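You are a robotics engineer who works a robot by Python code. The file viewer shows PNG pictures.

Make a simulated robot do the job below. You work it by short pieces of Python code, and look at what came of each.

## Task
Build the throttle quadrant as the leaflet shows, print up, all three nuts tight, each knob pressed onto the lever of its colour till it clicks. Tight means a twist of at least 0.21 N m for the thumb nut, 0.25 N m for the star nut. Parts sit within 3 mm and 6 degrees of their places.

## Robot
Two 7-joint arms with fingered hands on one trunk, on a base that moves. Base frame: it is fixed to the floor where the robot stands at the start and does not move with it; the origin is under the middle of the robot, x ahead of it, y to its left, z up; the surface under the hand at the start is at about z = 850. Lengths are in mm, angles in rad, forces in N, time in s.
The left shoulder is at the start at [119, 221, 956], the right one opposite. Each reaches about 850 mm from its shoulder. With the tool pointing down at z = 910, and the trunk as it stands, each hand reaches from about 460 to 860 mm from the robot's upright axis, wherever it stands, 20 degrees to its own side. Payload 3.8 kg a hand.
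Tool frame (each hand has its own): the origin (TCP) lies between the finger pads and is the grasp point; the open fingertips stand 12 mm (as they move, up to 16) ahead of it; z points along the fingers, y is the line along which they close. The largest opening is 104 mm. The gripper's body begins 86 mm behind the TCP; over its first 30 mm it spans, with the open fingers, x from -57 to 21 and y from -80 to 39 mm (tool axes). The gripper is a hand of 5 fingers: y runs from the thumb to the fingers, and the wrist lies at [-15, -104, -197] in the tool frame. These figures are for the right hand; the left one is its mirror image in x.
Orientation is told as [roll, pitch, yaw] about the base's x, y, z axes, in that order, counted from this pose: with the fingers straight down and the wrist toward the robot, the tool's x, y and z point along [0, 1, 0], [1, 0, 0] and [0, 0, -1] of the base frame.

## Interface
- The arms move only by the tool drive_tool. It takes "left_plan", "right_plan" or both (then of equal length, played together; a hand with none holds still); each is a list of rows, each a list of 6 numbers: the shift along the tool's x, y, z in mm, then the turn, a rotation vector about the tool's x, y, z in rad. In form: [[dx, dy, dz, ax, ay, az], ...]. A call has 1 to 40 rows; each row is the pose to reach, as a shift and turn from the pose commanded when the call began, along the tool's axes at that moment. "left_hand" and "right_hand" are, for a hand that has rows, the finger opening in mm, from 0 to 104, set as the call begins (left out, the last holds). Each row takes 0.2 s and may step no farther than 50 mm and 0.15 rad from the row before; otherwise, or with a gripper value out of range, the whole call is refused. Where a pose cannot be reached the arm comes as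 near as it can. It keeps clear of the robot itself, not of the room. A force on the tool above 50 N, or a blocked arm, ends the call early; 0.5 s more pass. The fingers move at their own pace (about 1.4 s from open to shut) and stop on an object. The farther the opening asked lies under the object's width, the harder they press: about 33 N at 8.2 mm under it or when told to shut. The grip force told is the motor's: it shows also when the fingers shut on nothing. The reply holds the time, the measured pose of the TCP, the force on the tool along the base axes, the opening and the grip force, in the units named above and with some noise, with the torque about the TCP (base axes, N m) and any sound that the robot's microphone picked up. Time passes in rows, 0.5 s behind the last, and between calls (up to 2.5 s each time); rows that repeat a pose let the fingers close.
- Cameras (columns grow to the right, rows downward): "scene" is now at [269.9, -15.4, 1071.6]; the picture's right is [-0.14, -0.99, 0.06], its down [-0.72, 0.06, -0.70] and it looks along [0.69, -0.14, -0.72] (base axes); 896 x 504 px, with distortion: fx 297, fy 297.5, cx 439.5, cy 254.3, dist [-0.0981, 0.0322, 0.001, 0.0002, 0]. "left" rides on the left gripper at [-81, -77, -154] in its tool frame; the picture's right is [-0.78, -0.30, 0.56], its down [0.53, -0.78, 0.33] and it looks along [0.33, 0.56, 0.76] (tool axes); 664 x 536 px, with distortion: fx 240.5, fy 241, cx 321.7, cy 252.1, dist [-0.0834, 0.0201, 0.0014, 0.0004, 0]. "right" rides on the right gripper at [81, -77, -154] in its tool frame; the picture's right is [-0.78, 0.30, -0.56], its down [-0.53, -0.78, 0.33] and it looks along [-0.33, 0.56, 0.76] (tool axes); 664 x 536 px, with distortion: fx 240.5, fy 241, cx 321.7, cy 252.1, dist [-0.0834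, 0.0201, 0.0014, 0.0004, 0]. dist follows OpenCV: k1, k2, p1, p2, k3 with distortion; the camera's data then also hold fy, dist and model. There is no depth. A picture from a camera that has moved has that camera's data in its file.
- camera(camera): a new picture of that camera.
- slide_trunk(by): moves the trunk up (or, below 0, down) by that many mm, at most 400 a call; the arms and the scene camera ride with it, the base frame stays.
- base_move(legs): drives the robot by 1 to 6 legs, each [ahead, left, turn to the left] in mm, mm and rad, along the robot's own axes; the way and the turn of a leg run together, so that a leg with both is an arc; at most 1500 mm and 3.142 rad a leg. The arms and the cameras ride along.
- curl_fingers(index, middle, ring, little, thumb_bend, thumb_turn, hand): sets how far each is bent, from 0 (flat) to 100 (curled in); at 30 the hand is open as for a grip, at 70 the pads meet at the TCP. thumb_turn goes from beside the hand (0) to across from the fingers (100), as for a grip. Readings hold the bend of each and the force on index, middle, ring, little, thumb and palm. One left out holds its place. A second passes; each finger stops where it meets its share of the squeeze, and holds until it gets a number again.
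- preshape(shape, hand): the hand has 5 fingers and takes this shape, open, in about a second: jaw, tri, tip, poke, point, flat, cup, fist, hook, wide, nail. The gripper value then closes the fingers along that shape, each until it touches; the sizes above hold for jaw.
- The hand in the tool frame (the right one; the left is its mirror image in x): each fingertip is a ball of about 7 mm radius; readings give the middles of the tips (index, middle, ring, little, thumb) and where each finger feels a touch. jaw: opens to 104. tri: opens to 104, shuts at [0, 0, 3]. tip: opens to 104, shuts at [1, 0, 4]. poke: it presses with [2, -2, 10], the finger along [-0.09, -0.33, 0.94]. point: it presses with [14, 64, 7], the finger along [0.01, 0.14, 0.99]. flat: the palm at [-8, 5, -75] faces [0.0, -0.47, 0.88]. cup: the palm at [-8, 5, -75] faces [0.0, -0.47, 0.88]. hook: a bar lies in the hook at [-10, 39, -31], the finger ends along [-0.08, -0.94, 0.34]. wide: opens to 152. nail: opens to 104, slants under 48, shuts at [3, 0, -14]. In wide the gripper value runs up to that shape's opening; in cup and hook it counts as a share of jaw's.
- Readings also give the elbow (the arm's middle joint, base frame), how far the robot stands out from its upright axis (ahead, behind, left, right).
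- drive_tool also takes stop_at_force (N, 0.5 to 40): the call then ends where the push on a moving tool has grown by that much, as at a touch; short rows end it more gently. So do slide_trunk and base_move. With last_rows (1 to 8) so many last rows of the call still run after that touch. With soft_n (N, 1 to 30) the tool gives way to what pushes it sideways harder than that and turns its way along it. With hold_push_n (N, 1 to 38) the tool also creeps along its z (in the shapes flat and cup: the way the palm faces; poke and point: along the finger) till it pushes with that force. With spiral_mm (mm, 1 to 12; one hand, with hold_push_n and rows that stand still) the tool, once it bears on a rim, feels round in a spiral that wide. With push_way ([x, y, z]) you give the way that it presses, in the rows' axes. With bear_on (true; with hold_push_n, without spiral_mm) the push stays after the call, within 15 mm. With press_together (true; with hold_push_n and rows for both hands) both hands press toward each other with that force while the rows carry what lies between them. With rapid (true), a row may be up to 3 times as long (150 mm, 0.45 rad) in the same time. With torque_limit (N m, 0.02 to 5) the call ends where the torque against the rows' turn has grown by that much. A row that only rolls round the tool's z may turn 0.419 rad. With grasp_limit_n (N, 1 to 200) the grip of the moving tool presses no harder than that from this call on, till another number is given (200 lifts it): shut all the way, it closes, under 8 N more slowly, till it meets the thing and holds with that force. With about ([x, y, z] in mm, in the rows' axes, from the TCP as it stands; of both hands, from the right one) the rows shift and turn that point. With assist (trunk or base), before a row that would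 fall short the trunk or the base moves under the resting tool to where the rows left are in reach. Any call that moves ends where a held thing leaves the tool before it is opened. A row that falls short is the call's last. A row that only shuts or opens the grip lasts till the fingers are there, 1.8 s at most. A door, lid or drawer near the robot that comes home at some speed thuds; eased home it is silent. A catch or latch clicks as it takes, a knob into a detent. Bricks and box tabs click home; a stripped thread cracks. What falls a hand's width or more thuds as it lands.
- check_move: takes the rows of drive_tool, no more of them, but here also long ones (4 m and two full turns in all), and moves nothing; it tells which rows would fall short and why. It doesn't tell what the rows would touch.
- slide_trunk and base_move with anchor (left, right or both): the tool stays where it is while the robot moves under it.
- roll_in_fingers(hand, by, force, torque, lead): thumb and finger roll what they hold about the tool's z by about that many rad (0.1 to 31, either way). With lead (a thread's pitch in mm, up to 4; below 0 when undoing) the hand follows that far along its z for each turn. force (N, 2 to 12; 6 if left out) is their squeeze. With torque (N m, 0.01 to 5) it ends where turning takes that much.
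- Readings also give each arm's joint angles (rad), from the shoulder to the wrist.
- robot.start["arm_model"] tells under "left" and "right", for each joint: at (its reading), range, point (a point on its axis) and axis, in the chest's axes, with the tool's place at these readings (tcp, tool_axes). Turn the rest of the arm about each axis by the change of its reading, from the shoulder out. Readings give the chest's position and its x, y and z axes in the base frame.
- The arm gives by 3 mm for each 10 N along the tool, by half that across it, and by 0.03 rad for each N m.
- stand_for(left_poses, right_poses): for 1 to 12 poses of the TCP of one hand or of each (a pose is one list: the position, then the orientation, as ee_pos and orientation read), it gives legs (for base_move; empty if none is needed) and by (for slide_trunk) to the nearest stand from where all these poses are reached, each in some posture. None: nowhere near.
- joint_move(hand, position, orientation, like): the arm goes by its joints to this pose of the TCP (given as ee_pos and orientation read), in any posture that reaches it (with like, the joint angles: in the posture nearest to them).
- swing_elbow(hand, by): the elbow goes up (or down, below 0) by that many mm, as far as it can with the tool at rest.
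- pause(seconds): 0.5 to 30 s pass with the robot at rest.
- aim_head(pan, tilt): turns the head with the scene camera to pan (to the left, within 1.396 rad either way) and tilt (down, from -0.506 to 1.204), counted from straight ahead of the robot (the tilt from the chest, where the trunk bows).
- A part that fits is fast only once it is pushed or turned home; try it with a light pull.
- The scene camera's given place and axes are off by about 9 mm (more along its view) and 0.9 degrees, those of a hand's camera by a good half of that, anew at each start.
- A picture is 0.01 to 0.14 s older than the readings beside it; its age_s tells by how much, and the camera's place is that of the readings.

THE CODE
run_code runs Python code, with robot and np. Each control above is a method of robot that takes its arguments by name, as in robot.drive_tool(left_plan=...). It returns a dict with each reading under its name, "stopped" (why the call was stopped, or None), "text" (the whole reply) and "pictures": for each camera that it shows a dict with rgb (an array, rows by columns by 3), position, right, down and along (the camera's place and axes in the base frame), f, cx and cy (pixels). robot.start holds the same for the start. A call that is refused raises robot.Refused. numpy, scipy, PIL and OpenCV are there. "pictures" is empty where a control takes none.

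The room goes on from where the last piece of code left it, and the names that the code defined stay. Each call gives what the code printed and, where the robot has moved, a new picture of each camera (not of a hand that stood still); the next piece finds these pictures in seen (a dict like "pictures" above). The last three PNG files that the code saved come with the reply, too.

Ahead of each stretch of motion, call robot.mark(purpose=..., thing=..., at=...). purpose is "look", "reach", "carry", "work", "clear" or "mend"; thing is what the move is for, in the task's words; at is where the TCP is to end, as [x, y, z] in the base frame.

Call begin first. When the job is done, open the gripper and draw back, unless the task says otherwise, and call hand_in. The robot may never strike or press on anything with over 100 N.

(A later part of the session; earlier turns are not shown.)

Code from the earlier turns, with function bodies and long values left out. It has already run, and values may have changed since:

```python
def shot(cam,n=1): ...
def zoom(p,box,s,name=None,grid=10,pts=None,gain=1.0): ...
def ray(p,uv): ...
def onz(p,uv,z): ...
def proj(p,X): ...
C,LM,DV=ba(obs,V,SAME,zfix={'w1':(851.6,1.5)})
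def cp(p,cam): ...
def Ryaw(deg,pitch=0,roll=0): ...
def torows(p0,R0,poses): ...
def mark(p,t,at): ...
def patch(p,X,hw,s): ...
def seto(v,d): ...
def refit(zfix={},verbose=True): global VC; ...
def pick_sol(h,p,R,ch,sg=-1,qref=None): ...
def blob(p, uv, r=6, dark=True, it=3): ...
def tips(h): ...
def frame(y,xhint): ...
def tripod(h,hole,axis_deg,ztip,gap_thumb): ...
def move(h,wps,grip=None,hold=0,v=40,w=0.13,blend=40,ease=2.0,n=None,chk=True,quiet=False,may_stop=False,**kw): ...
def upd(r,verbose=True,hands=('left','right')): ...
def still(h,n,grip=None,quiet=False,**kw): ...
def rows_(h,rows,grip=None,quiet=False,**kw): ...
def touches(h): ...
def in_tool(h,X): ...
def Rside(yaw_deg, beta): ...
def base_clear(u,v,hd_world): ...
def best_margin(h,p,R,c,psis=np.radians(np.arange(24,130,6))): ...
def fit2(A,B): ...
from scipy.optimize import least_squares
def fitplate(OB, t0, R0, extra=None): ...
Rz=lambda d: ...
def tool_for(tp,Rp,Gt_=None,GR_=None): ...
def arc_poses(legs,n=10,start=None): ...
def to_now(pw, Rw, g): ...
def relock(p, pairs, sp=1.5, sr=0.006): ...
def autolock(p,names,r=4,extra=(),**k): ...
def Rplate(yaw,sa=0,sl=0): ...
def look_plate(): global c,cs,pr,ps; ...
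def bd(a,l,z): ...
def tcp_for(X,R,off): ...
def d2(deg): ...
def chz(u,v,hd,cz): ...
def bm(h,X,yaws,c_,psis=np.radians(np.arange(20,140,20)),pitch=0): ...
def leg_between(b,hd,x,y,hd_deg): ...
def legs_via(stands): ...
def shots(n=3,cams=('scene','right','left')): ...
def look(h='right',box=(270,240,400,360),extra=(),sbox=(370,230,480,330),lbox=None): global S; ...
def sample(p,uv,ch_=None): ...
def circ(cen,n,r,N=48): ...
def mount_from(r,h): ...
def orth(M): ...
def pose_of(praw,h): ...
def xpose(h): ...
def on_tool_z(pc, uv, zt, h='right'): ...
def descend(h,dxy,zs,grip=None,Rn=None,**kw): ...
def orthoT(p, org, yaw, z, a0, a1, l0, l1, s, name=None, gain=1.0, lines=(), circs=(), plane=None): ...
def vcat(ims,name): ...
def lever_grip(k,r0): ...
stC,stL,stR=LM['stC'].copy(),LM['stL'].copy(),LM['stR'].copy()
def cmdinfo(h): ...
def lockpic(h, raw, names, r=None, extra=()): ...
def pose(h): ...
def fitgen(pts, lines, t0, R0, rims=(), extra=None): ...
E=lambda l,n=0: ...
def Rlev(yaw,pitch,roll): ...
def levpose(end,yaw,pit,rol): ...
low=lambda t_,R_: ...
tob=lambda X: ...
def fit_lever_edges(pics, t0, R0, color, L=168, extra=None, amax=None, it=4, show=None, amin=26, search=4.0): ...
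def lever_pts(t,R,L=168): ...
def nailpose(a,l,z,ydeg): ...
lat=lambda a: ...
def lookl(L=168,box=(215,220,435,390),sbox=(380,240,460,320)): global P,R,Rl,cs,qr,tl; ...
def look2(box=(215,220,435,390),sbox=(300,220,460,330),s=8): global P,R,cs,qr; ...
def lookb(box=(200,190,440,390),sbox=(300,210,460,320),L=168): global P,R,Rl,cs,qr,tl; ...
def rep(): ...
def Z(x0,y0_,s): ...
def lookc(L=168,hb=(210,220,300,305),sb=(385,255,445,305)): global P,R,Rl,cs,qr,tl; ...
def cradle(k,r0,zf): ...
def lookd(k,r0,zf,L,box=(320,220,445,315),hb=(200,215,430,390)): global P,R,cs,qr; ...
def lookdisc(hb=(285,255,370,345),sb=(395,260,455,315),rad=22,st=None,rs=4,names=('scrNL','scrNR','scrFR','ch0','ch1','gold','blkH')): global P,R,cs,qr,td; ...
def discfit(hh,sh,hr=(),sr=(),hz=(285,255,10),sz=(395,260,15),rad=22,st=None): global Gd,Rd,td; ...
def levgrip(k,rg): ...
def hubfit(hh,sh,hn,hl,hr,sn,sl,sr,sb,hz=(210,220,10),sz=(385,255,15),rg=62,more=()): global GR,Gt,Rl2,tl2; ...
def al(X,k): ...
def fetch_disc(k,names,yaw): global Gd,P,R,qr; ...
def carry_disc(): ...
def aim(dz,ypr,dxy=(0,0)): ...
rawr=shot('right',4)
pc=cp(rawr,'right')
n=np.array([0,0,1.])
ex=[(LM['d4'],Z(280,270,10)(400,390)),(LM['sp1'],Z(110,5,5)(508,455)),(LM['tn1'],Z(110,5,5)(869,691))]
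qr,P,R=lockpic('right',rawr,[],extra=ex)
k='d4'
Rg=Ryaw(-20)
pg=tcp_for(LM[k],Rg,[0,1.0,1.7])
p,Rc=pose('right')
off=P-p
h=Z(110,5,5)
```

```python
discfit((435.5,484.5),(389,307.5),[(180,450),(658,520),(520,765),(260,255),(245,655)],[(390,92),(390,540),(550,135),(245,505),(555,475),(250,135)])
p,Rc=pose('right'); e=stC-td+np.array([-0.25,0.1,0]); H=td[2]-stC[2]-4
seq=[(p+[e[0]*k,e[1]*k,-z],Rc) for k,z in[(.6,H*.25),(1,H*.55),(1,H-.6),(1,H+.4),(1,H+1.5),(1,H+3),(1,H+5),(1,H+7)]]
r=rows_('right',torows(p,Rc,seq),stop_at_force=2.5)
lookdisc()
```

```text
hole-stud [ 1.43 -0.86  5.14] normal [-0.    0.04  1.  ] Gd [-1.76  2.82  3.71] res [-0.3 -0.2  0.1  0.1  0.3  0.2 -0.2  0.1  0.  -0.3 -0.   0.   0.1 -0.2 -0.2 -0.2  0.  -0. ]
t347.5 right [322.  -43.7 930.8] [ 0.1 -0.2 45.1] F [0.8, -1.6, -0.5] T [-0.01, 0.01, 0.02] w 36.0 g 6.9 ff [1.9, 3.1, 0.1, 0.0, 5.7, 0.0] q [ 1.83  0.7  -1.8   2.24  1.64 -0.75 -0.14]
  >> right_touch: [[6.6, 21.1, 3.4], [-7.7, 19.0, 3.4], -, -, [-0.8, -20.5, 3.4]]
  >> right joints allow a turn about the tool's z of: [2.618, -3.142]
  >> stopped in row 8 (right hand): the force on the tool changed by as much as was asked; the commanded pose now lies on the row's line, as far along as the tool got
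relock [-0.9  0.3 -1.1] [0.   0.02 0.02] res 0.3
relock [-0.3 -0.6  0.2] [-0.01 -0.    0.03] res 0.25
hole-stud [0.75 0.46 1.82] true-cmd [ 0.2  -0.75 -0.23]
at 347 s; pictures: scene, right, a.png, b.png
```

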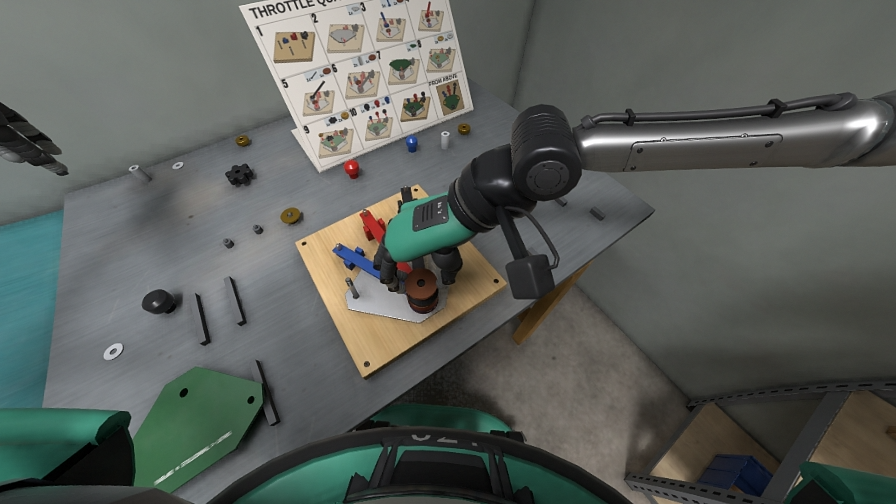

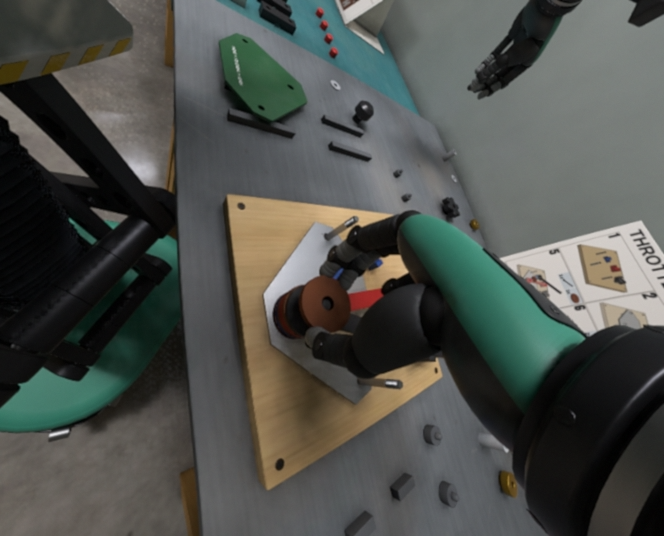

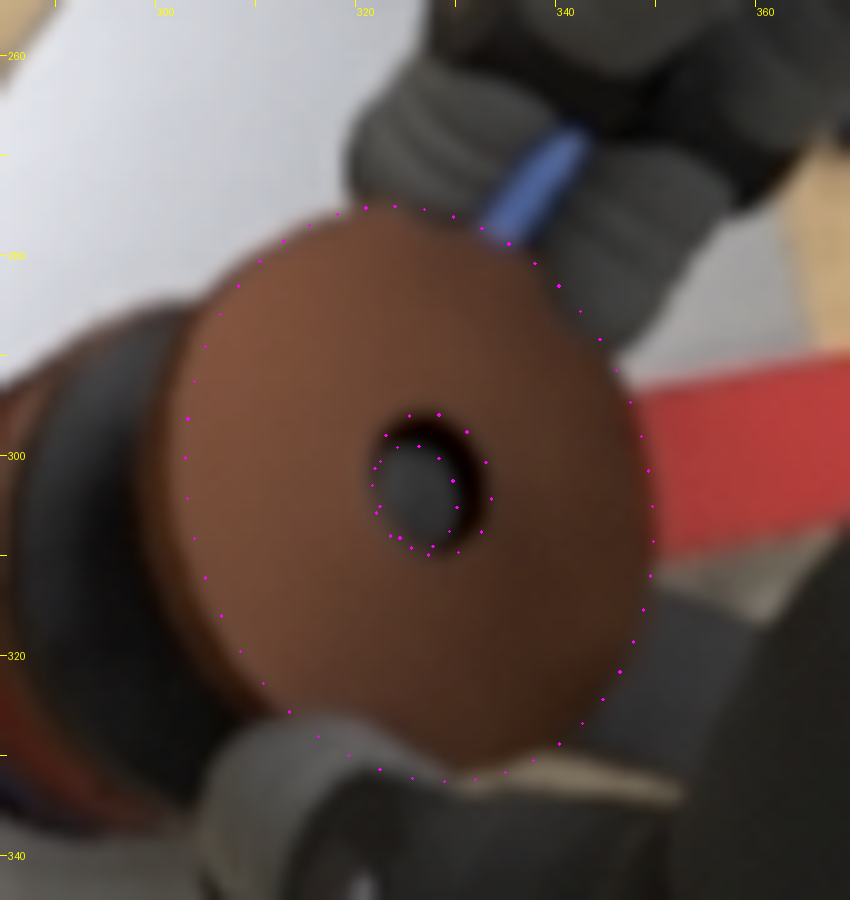

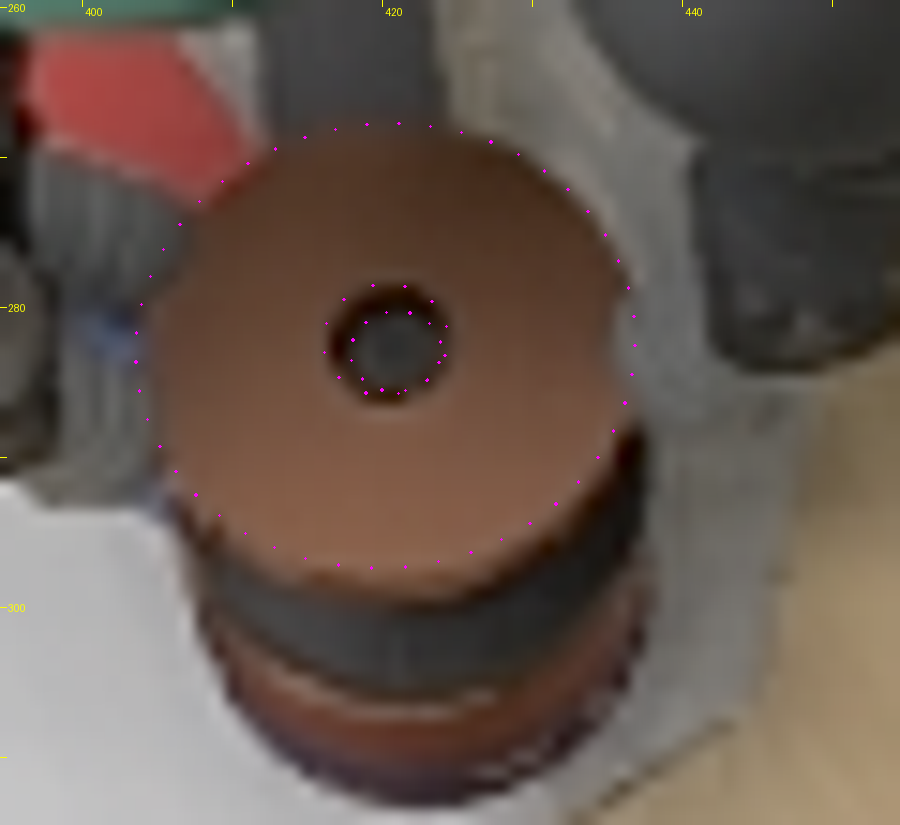

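```python
D=td[2]-908.2
r=descend('right',(-0.8,-0.1),[0.5,2,4.5,8,11.5,15,17.5,D],stop_at_force=5)
lookdisc()
```

```text
t349.4 right [322.2 -42.1 912.6] [ 0.1 -0.2 45.1] F [1.7, -1.9, 0.9] T [-0.02, 0.02, 0.0] w 35.8 g 7.3 ff [1.8, 3.7, 0.1, 0.1, 5.7, 0.0] q [ 1.79  0.7  -1.83  2.23  1.59 -0.72 -0.13]
  >> right_touch: [[6.0, 21.0, 3.6], [-8.5, 18.6, 2.9], -, -, [-1.0, -20.5, 3.0]]
  >> right joints allow a turn about the tool's z of: [2.618, -3.142]
relock [-1.  -0.7 -0.5] [-0.01  0.01 -0.02] res 0.24
relock [-0.3 -0.6  0.1] [-0.01 -0.01  0.02] res 0.17
hole-stud [  0.03   0.56 -15.95] true-cmd [ 0.42 -0.36  1.5 ]
at 349 s; pictures: scene, right, a.png, b.png
```

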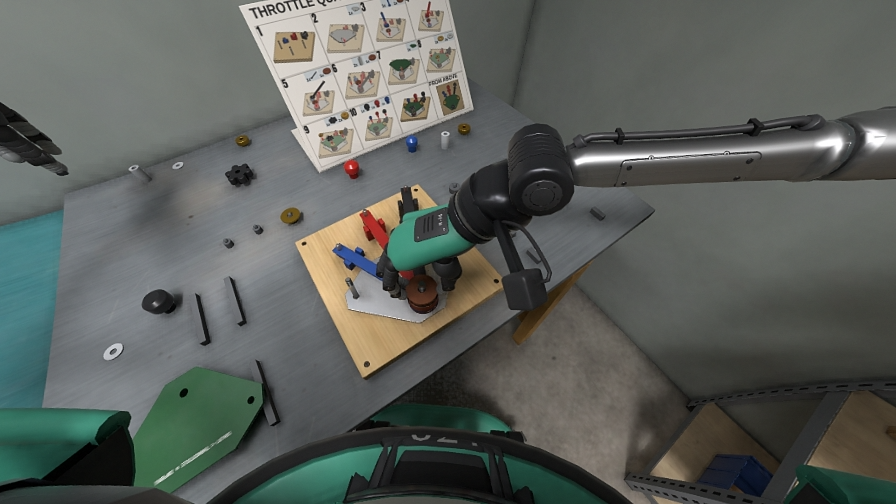

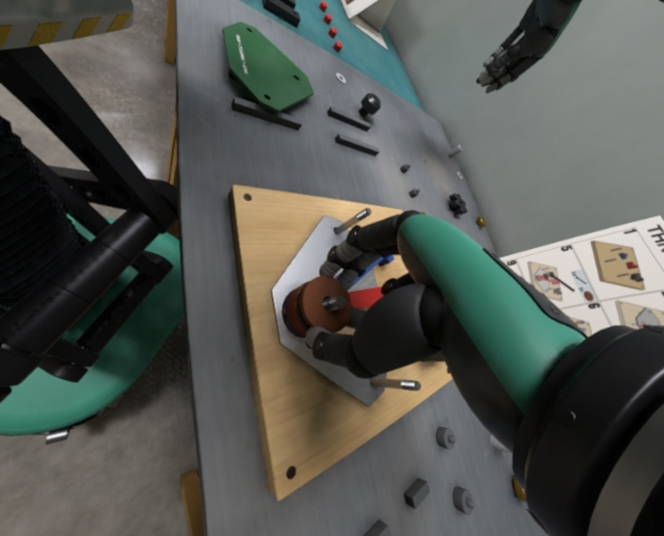

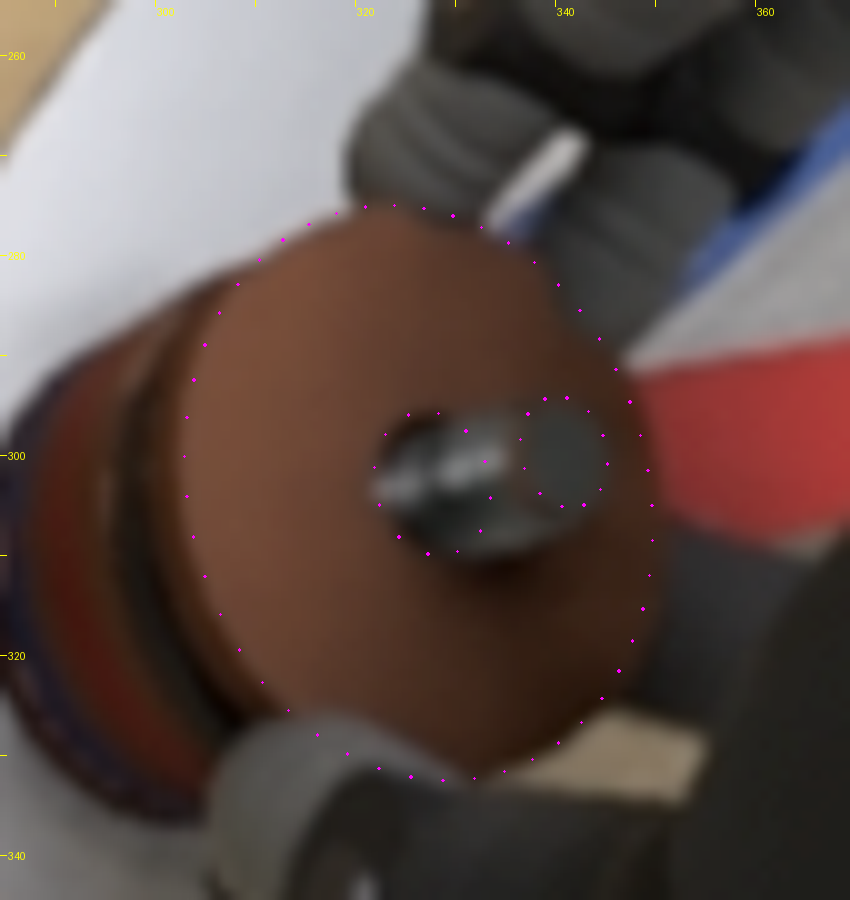

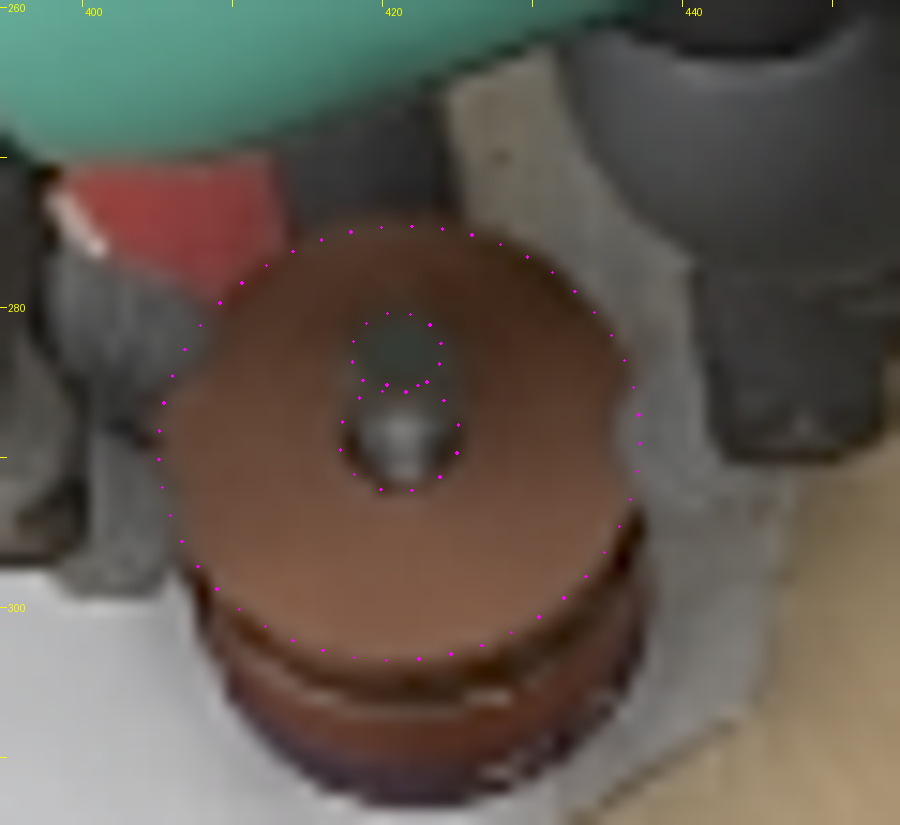

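```python
r=still('right',2,grip=50,quiet=True)
p,Rc=pose('right')
mark('clear','brown disc',p+[4,-10,42])
r=move('right',[(p+[0,0,30],Rc),(p+[4,-10,42],Rc)],v=24,blend=10,quiet=True)
Rg=Ryaw(-20); SOFF=np.array([0,2.0,-4.5]); pg=tcp_for(LM['sp1'],Rg,SOFF); p,Rc=pose('right')
mark('reach','white spacer',pg)
r=move('right',[(np.r_[(p[:2]*.3+pg[:2]*.7),955],Ryaw(-8)),(pg+[0,0,48],Rg),(pg+[0,0,22],Rg)],grip=36,v=48,w=0.14,blend=30)
rawr=shot('right',4); pc=cp(rawr,'right'); n=np.array([0,0,1.])
zoom(pc,(260,260,360,360),9,'a.png',pts=proj(pc,np.r_[circ(LM['sp1'],n,9,16),circ(np.r_[LM['sp1'][:2],850],n,9,16)]))
cs=autolock(cp(shot('scene',6),'scene'),['scrNL','scrNR','ch0','ch1'],4)
zoom(cs,(385,260,455,320),13,'b.png',gain=1.5,pts=proj(cs,circ(np.r_[stC[:2],907],n,22)))
```

```text
>> left_mean force: [0.16, -0.17, -0.15]
  >> right_mean force: [0.23, -0.53, -0.2]
t355.3 right [ 578.7 -338.2  900.2] [  0.1   0.1 -20.2] F [0.0, -0.6, -0.5] T [0.01, 0.03, 0.03] w 36.7 g 0.0 ff [0.0, 0.0, 0.0, 0.0, 0.0, 0.0] q [ 1.64  0.03 -1.75  0.68  1.55 -0.78  0.22]
  >> right joints allow a turn about the tool's z of: [0.873, -0.175]
relock [-0.5 -0.6  0.5] [-0.01  0.01  0.01] res 0.14
at 355 s; pictures: scene, right, a.png, b.png
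```

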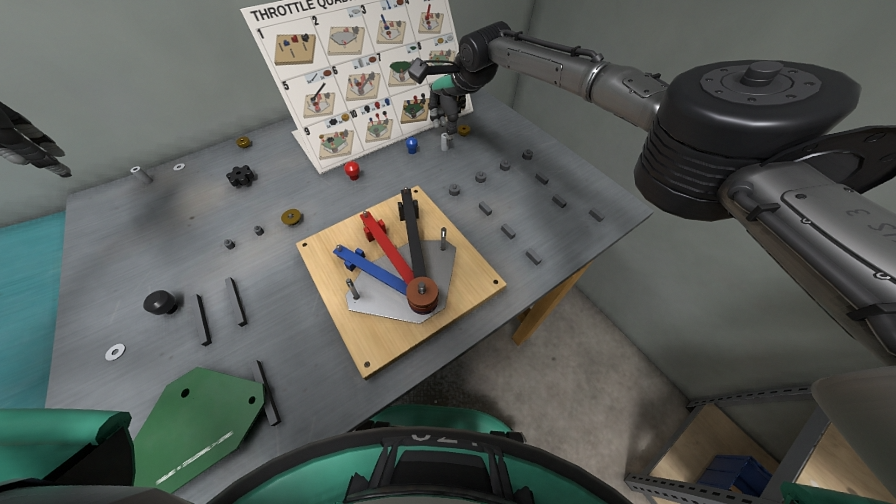

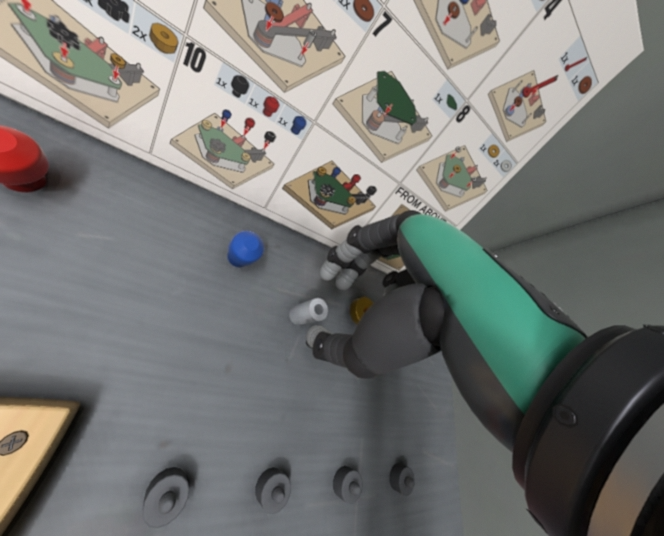

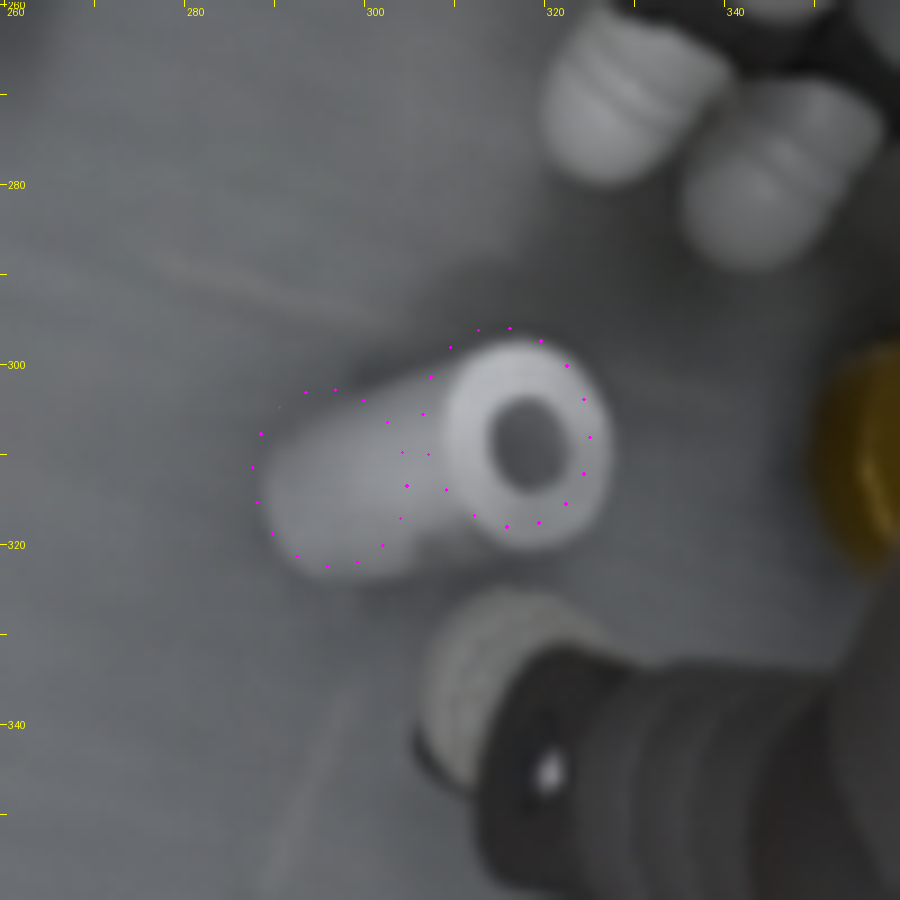

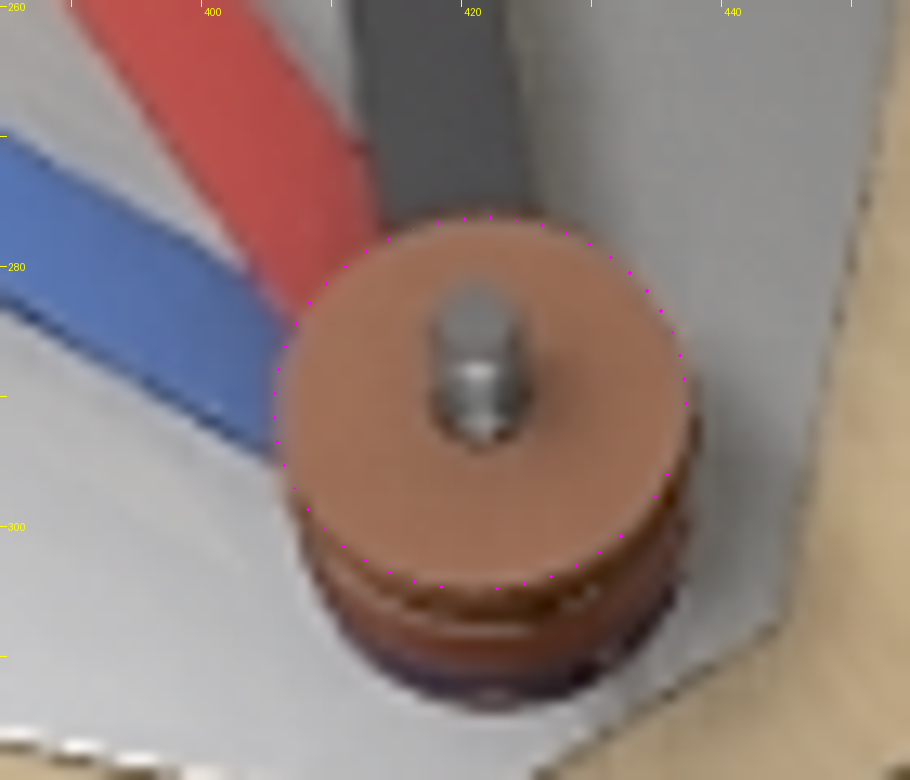

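```python
leafview=pc; view_sp1=pc
P,R=pose_of(rawr,'right'); X=onz(pc,Z(260,260,9)(528,444),883.7).ravel(); e=(X-P)@R; print(e, P-pose('right')[0], 'd',np.linalg.norm(onz(pc,Z(260,260,9)(522,336),883.7)-onz(pc,Z(260,260,9)(534,551),883.7)))
d=e-SOFF; 
p,Rc=pose('right')
r=move('right',[(p+Rc@np.array([d[0],d[1],d[2]*.3]),Rc),(p+Rc@d,Rc)],grip=30,v=9,blend=4,quiet=True)
r=still('right',6,grip=0,grasp_limit_n=5)
print(cmdinfo('right')[2][[0,1,4]])
rawr=shot('right',4); pc=cp(rawr,'right')
zoom(pc,(260,260,360,360),9,'a.png')
zoom(leafview,(0,0,520,260),2,'b.png')
```

```text
[-3.9   1.46 19.5 ] [0.44 1.25 2.28] d 19.399209964330193
t358.5 right [ 577.2 -341.2  878.3] [  0.1   0.1 -20.2] F [0.2, -0.4, 0.1] T [-0.04, -0.03, -0.01] w 7.9 g 3.6 ff [2.7, 1.9, 0.0, 0.1, 3.6, 0.0] q [ 1.6   0.02 -1.74  0.63  1.54 -0.75  0.19]
  >> left_mean force: [-0.04, 0.15, -0.12]
  >> right_mean force: [0.09, -0.04, 0.04]
  >> right_touch: [[5.9, 8.1, 4.3], [-3.9, 4.7, 4.3], -, -, [0.5, -8.8, 3.0]]
  >> right joints allow a turn about the tool's z of: [0.873, -0.175]
[[  8.88  13.17   4.06]
 [ -8.21   7.79   4.06]
 [ -0.13 -14.98   3.06]]
at 359 s; pictures: scene, right, a.png, b.png
```

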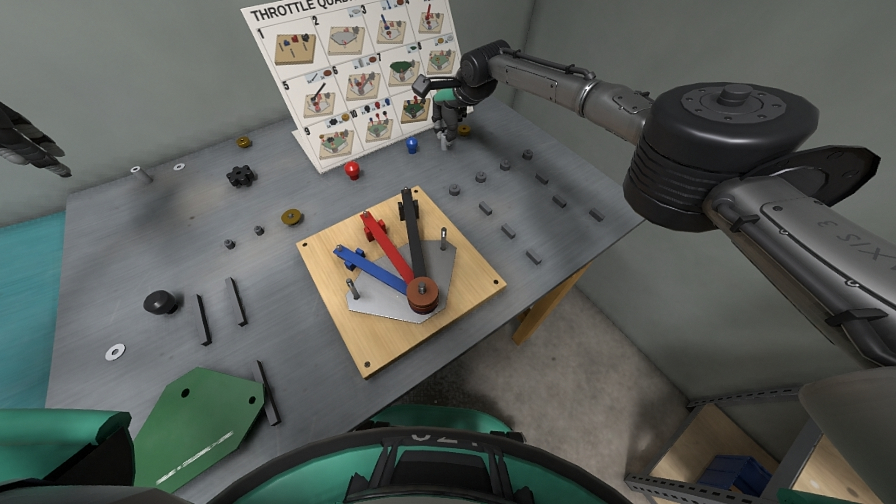

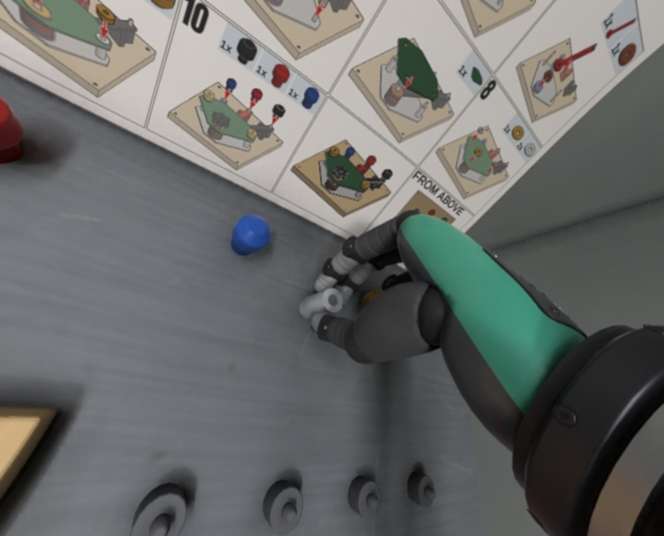

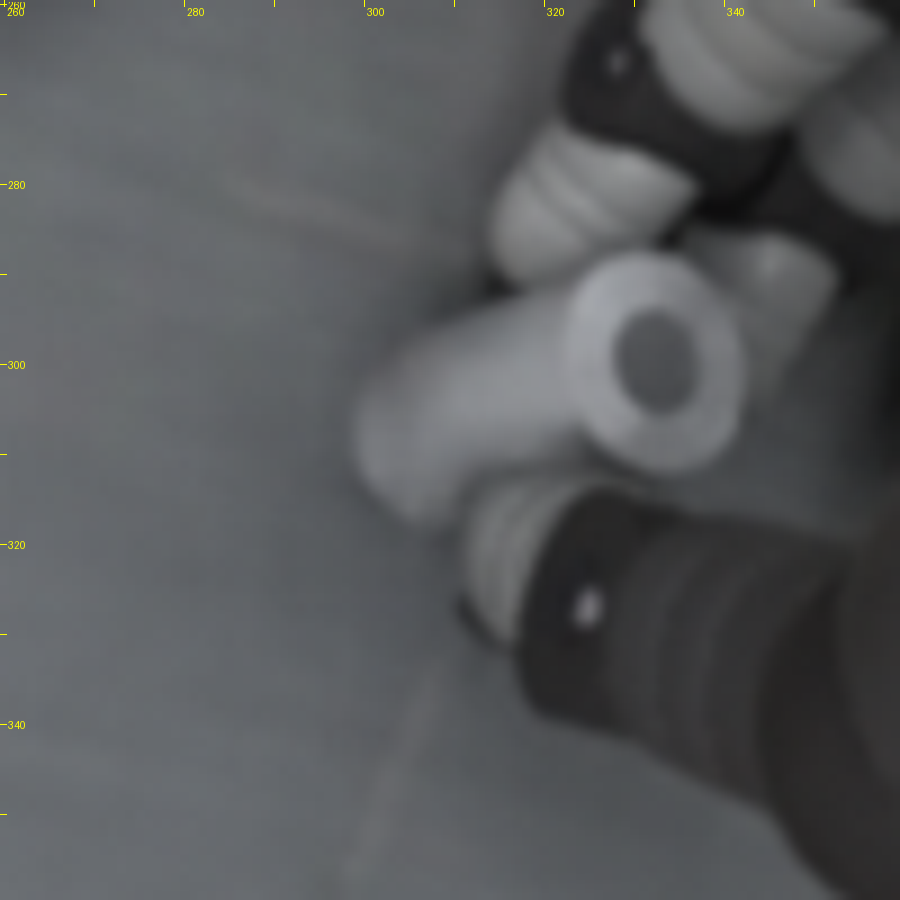

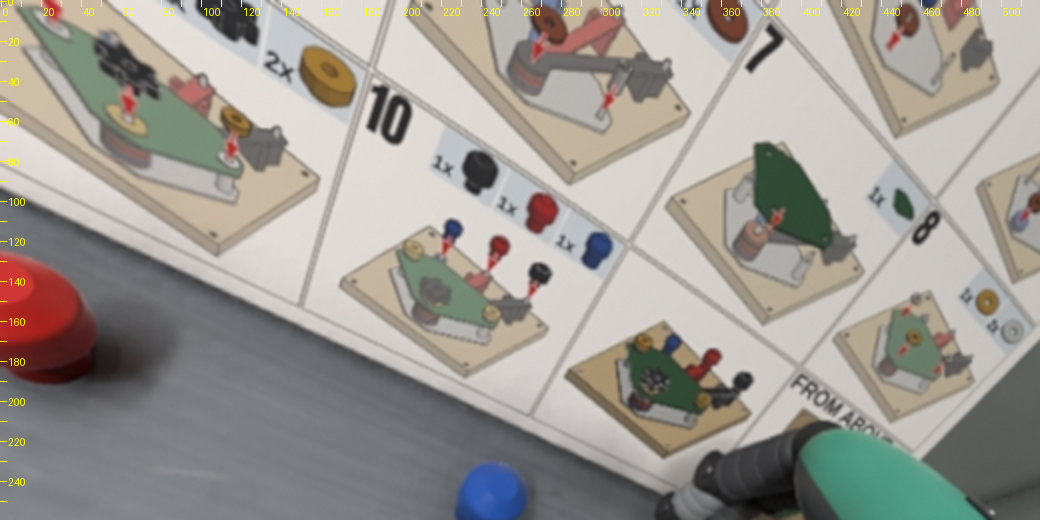

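```python
p,Rc=pose('right'); R20=Ryaw(20); Gs=np.array([1.5,2.0,29.0])
pn=stR+[0,0,6]-R20@Gs-np.array([0.3,0,1.0])
mark('carry','white spacer',pn-[0,0,52])
r=move('right',[(p+[0,0,25],Rc),(np.r_[p[:2]*.75+pn[:2]*.25,965],Ryaw(-10)),(pn+[0,0,16],R20),(pn,R20)],v=40,blend=20)
def looksp(hand,st,hb=(265,265,365,355),sb=(415,200,475,260),names=('scrNL','scrNR','scrFR','ch0','ch1','gold')):
    global qr,cs,P,R,bs
    rawr=shot(hand,4); raws=shot('scene',6)
    qr,P,R=lockpic(hand,rawr,list(names)); cs=autolock(cp(raws,'scene'),['scrNL','scrNR','ch0','ch1'],4)
    bs=P+R@Gs; ax=R@As; print('bottom-stud',(bs-st).round(2),'axis',ax.round(3),'true-cmd',(P-pose(hand)[0]).round(2))
    Q=np.r_[circ(bs,ax,9,20),circ(bs+34*ax,ax,9,20),circ(st,np.array([0,0,1.]),3.3,10)]
    zoom(qr,hb,9,'a.png',gain=1.2,pts=proj(qr,Q)); zoom(cs,sb,15,'b.png',gain=1.4,pts=proj(cs,Q))
As=np.array([0,0,-1.]); looksp('right',stR)
```

```text
t361.1 right [ 369.8 -132.7  958.1] [ 0.2 -0.1 19.7] F [0.5, 0.8, 0.2] T [-0.01, 0.03, -0.01] w 6.7 g 4.9 ff [3.7, 2.9, 0.0, 0.1, 4.9, 0.1] q [ 1.9   0.74 -1.8   2.1   1.53 -0.78  0.2 ]
  >> right_touch: [[5.9, 8.8, 3.9], [-5.8, 5.9, 3.8], -, -, [-0.7, -8.3, 3.1]]
  >> right joints allow a turn about the tool's z of: [3.316, -3.142]
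relock [-0.9  1.1 -0.3] [0.01 0.   0.02] res 0.28
relock [-0.3 -0.5  0.1] [-0.01 -0.    0.02] res 0.14
bottom-stud [-1.06  0.81  5.56] axis [-0.   -0.01  1.  ] true-cmd [-0.71  0.68  0.44]
at 361 s; pictures: scene, right, a.png, b.png
```

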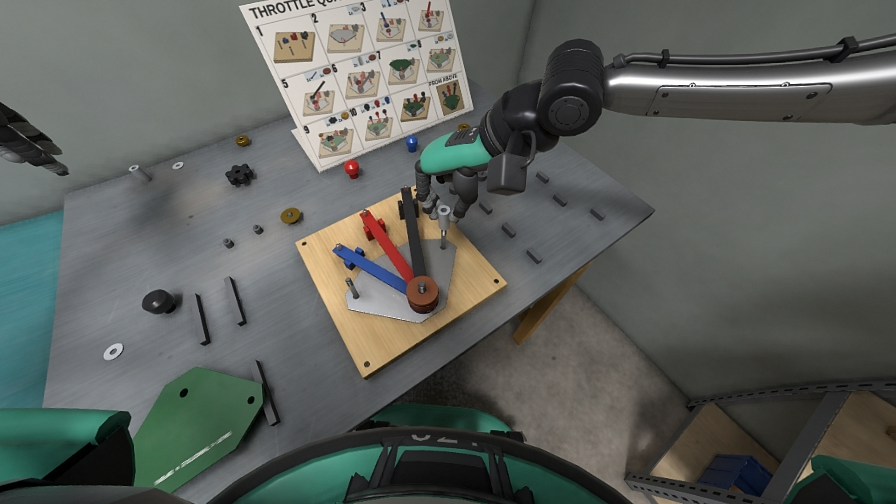

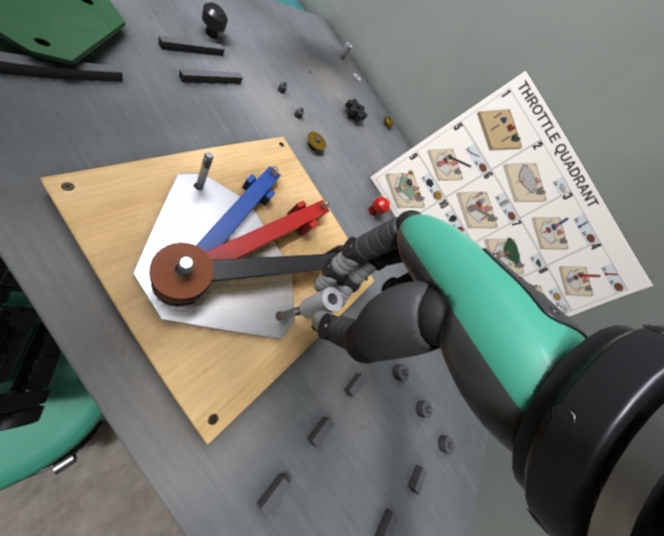

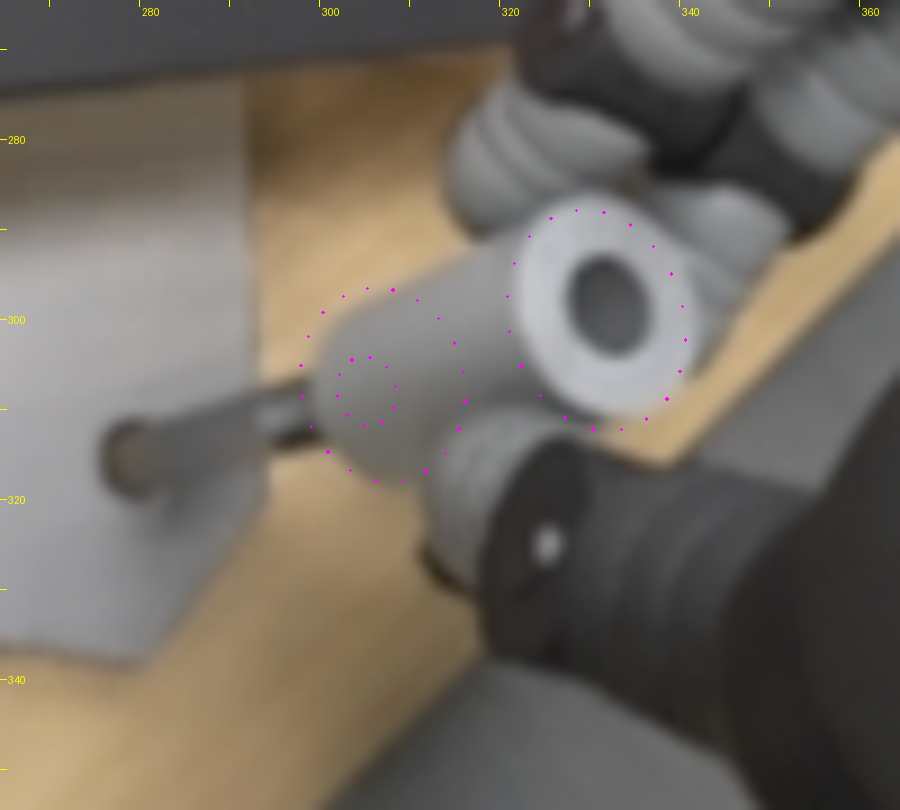

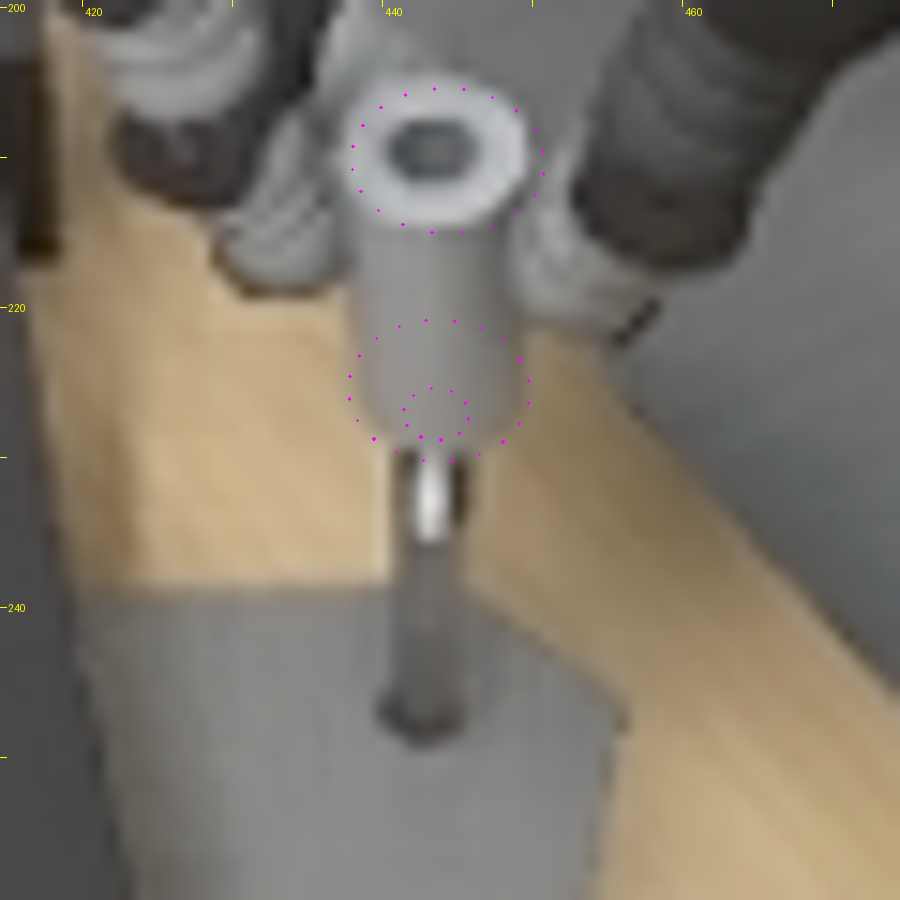

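```python
def spfit(st,ht,sc,hb,sb_,hs,ss,hz=(265,265,9),sz=(415,200,15),Lh=34.):
    global Gs,As,bs
    h=Z(*hz); s_=Z(*sz)
    def f(x):
        b=x[:3]; ax=np.r_[x[3:5],1.]; ax/=np.linalg.norm(ax); rad=x[5]; r=[]
        r+=list((proj(qr,b+Lh*ax)[0]-h(*ht))*1.5)+list((proj(cs,b+Lh*ax)[0]-s_(*sc))*1.5)
        for p,uv in[(qr,h(*u)) for u in hb]+[(cs,s_(*u)) for u in sb_]:
            o=np.array(p['position']); d=ray(p,uv)[0]; X=o+d*((b-o)@ax)/(d@ax); r.append(np.linalg.norm(X-b)-rad)
        for p,uv in[(qr,h(*u)) for u in hs]+[(cs,s_(*u)) for u in ss]:
            o=np.array(p['position']); d=ray(p,uv)[0]; n=np.cross(d,ax); n/=np.linalg.norm(n); r.append(abs((b-o)@n)-rad)
        r+=[(rad-9)*1.,x[3]*2,x[4]*2]
        return np.array(r)
    s=least_squares(f,np.r_[bs,0,0,9]); bs=s.x[:3]; ax=np.r_[s.x[3:5],1.]; ax/=np.linalg.norm(ax)
    Gs=(bs-P)@R; As=ax@R; print('bottom-stud',(bs-st).round(2),'tilt deg',np.degrees(s.x[3:5]).round(1),'rad',s.x[5].round(2),'Gs',Gs.round(1),'res',s.fun.round(1))
spfit(stR,(608,306),(434,150),[(313,385),(335,318),(350,465),(395,484)],[(435,448),(385,432),(490,432)],[(430,268),(480,243)],[(348,330),(523,340)])
s_=Z(415,200,15); h=Z(265,265,9)
print('stud shaft',proj(cs,stR-[0,0,15]),s_(429,500),proj(qr,stR-[0,0,20]),h(270,418), proj(qr,stR-[0,0,51]),h(135,458))
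```

```text
bottom-stud [ 0.08 -0.45  5.24] tilt deg [1.1 1.7] rad 8.86 Gs [-0.1  2.6 29.3] res [ 0.1 -0.1  0.1  0.1  0.3  0.   0.5  0.3 -0.2 -0.3 -0.5 -0.1  0.1  0.1 -0.6 -0.1  0.   0.1]
stud shaft [[443.39 233.14]] [443.1  232.83] [[294.42 311.32]] [294.5  310.94] [[280.32 315.65]] [279.5  315.39]
at 361 s; pictures: none, as the robot has not moved
```

```python
r=descend('right',(-0.1,0.4),[1.5,3,4.2,5.3,6.5,8,10,12],stop_at_force=2.5)
looksp('right',stR)
```

```text
t363.0 right [ 370.1 -132.6  947. ] [ 0.3 -0.1 19.7] F [0.9, 0.0, 0.0] T [0.01, 0.0, 0.03] w 6.7 g 4.9 ff [3.7, 3.0, 0.0, 0.0, 4.8, 0.0] q [ 1.88  0.74 -1.82  2.09  1.5  -0.76  0.22]
  >> right_touch: [[5.7, 9.0, 3.7], [-4.9, 4.6, 4.6], -, -, [-0.1, -8.6, 3.7]]
  >> right joints allow a turn about the tool's z of: [2.618, -3.142]
relock [ 0.2  0.5 -0.4] [ 0.01 -0.    0.04] res 0.37
relock [-0.3 -0.5  0.2] [-0.01 -0.01  0.01] res 0.14
bottom-stud [ 0.39  0.52 -5.74] axis [0.02 0.03 1.  ] true-cmd [-0.23  1.27  1.46]
at 363 s; pictures: scene, right, a.png, b.png
```

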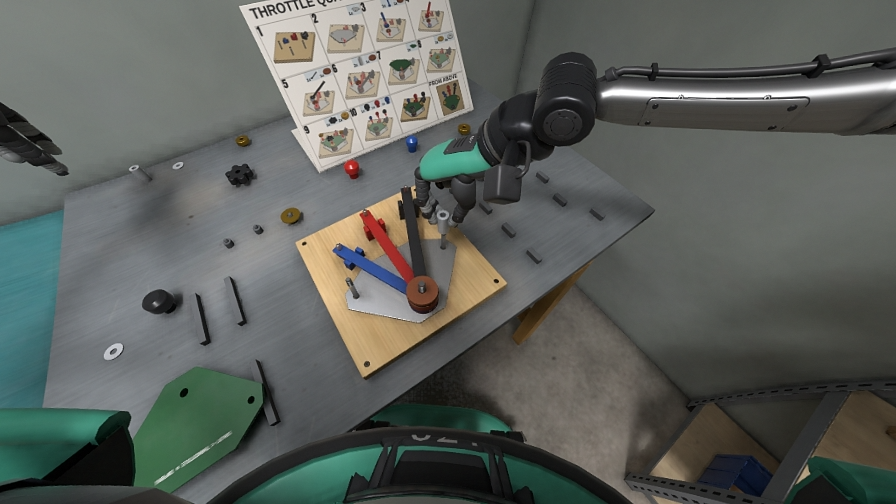

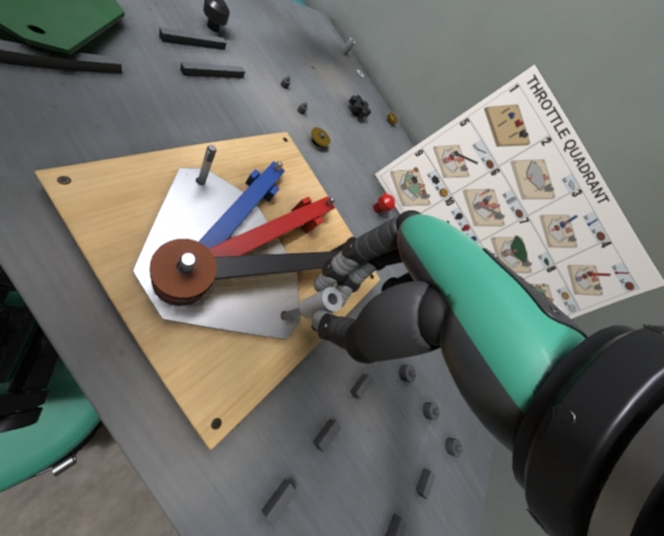

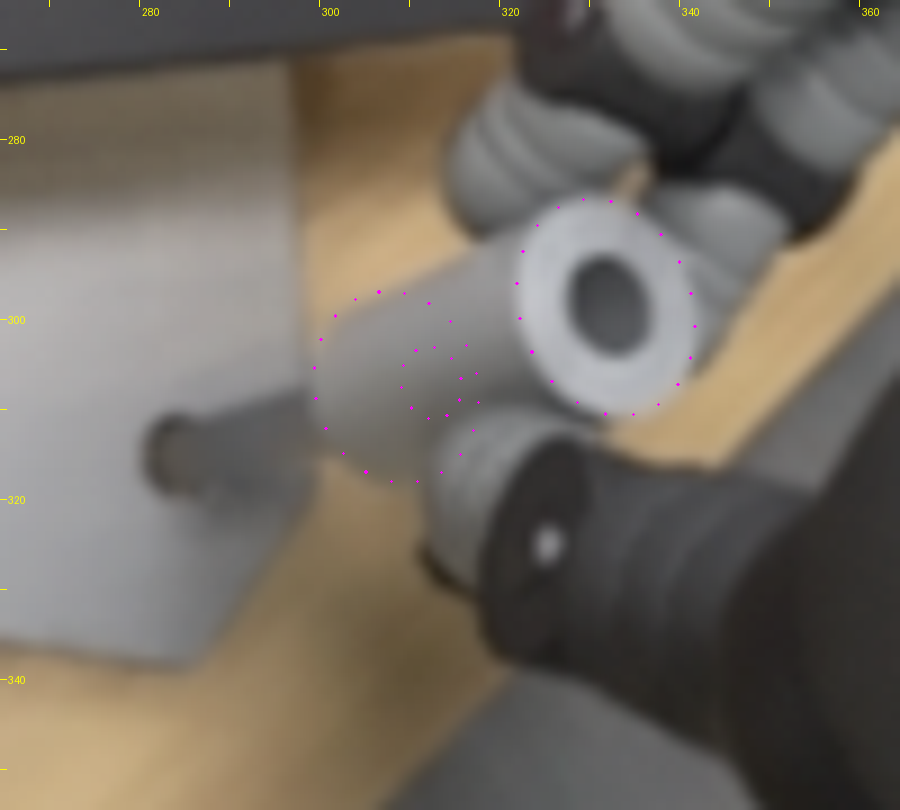

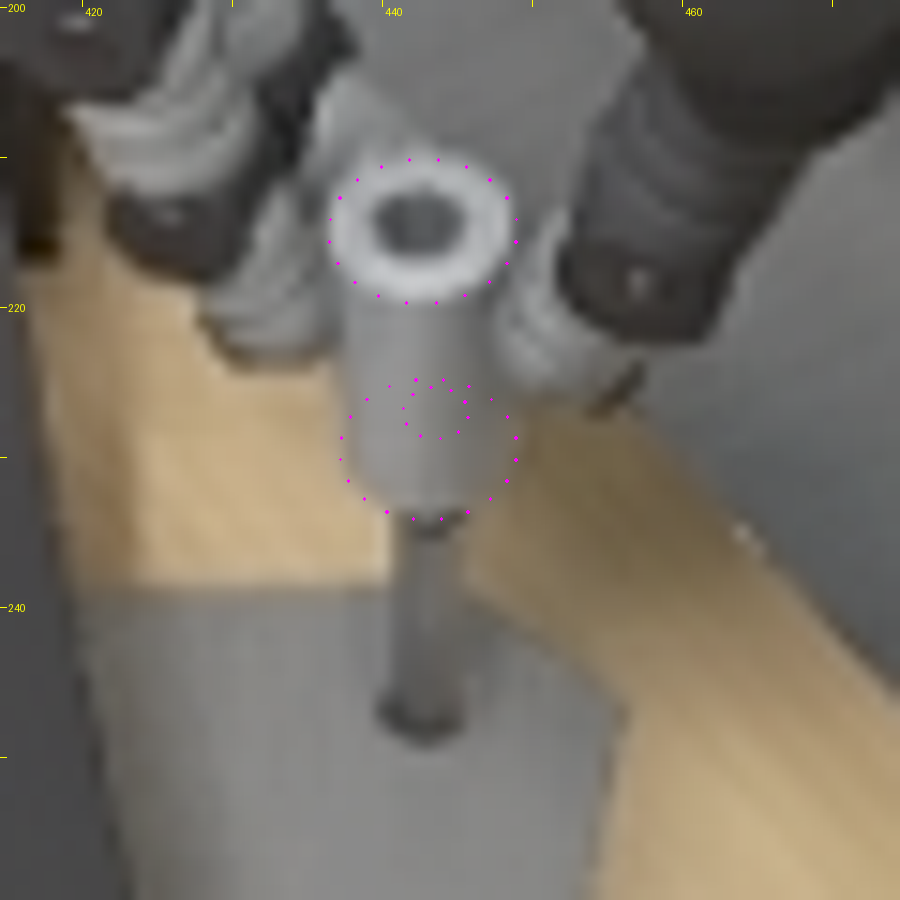

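```python
p,Rc=pose('right')
seq=[(p+[-0.9*k,-1.4*k,-z],Rc) for k,z in[(.4,2.5),(.8,7),(1,12),(1,17),(1,22),(1,27),(1,32),(1,36.5),(1,40),(1,42)]]
r=rows_('right',torows(p,Rc,seq),stop_at_force=4)
looksp('right',stR)
```

```text
t365.5 right [ 369.8 -134.5  903.5] [ 0.2 -0.1 19.7] F [0.1, 0.5, -0.2] T [-0.01, -0.02, 0.02] w 7.4 g 4.7 ff [3.9, 2.9, 0.1, 0.1, 4.8, 0.0] q [ 1.82  0.72 -1.88  2.08  1.4  -0.69  0.24]
  >> right_touch: [[6.1, 9.1, 4.4], [-3.5, 5.9, 4.3], -, -, [-0.7, -7.9, 2.9]]
  >> right joints allow a turn about the tool's z of: [2.618, -3.142]
relock [-0.2  1.8 -0.2] [ 0.01  0.   -0.  ] res 0.12
relock [-0.3 -0.6  0.3] [-0.03 -0.    0.07] res 0.34
bottom-stud [  0.13  -0.71 -48.19] axis [0.02 0.03 1.  ] true-cmd [0.35 1.43 1.01]
at 366 s; pictures: scene, right, a.png, b.png
```

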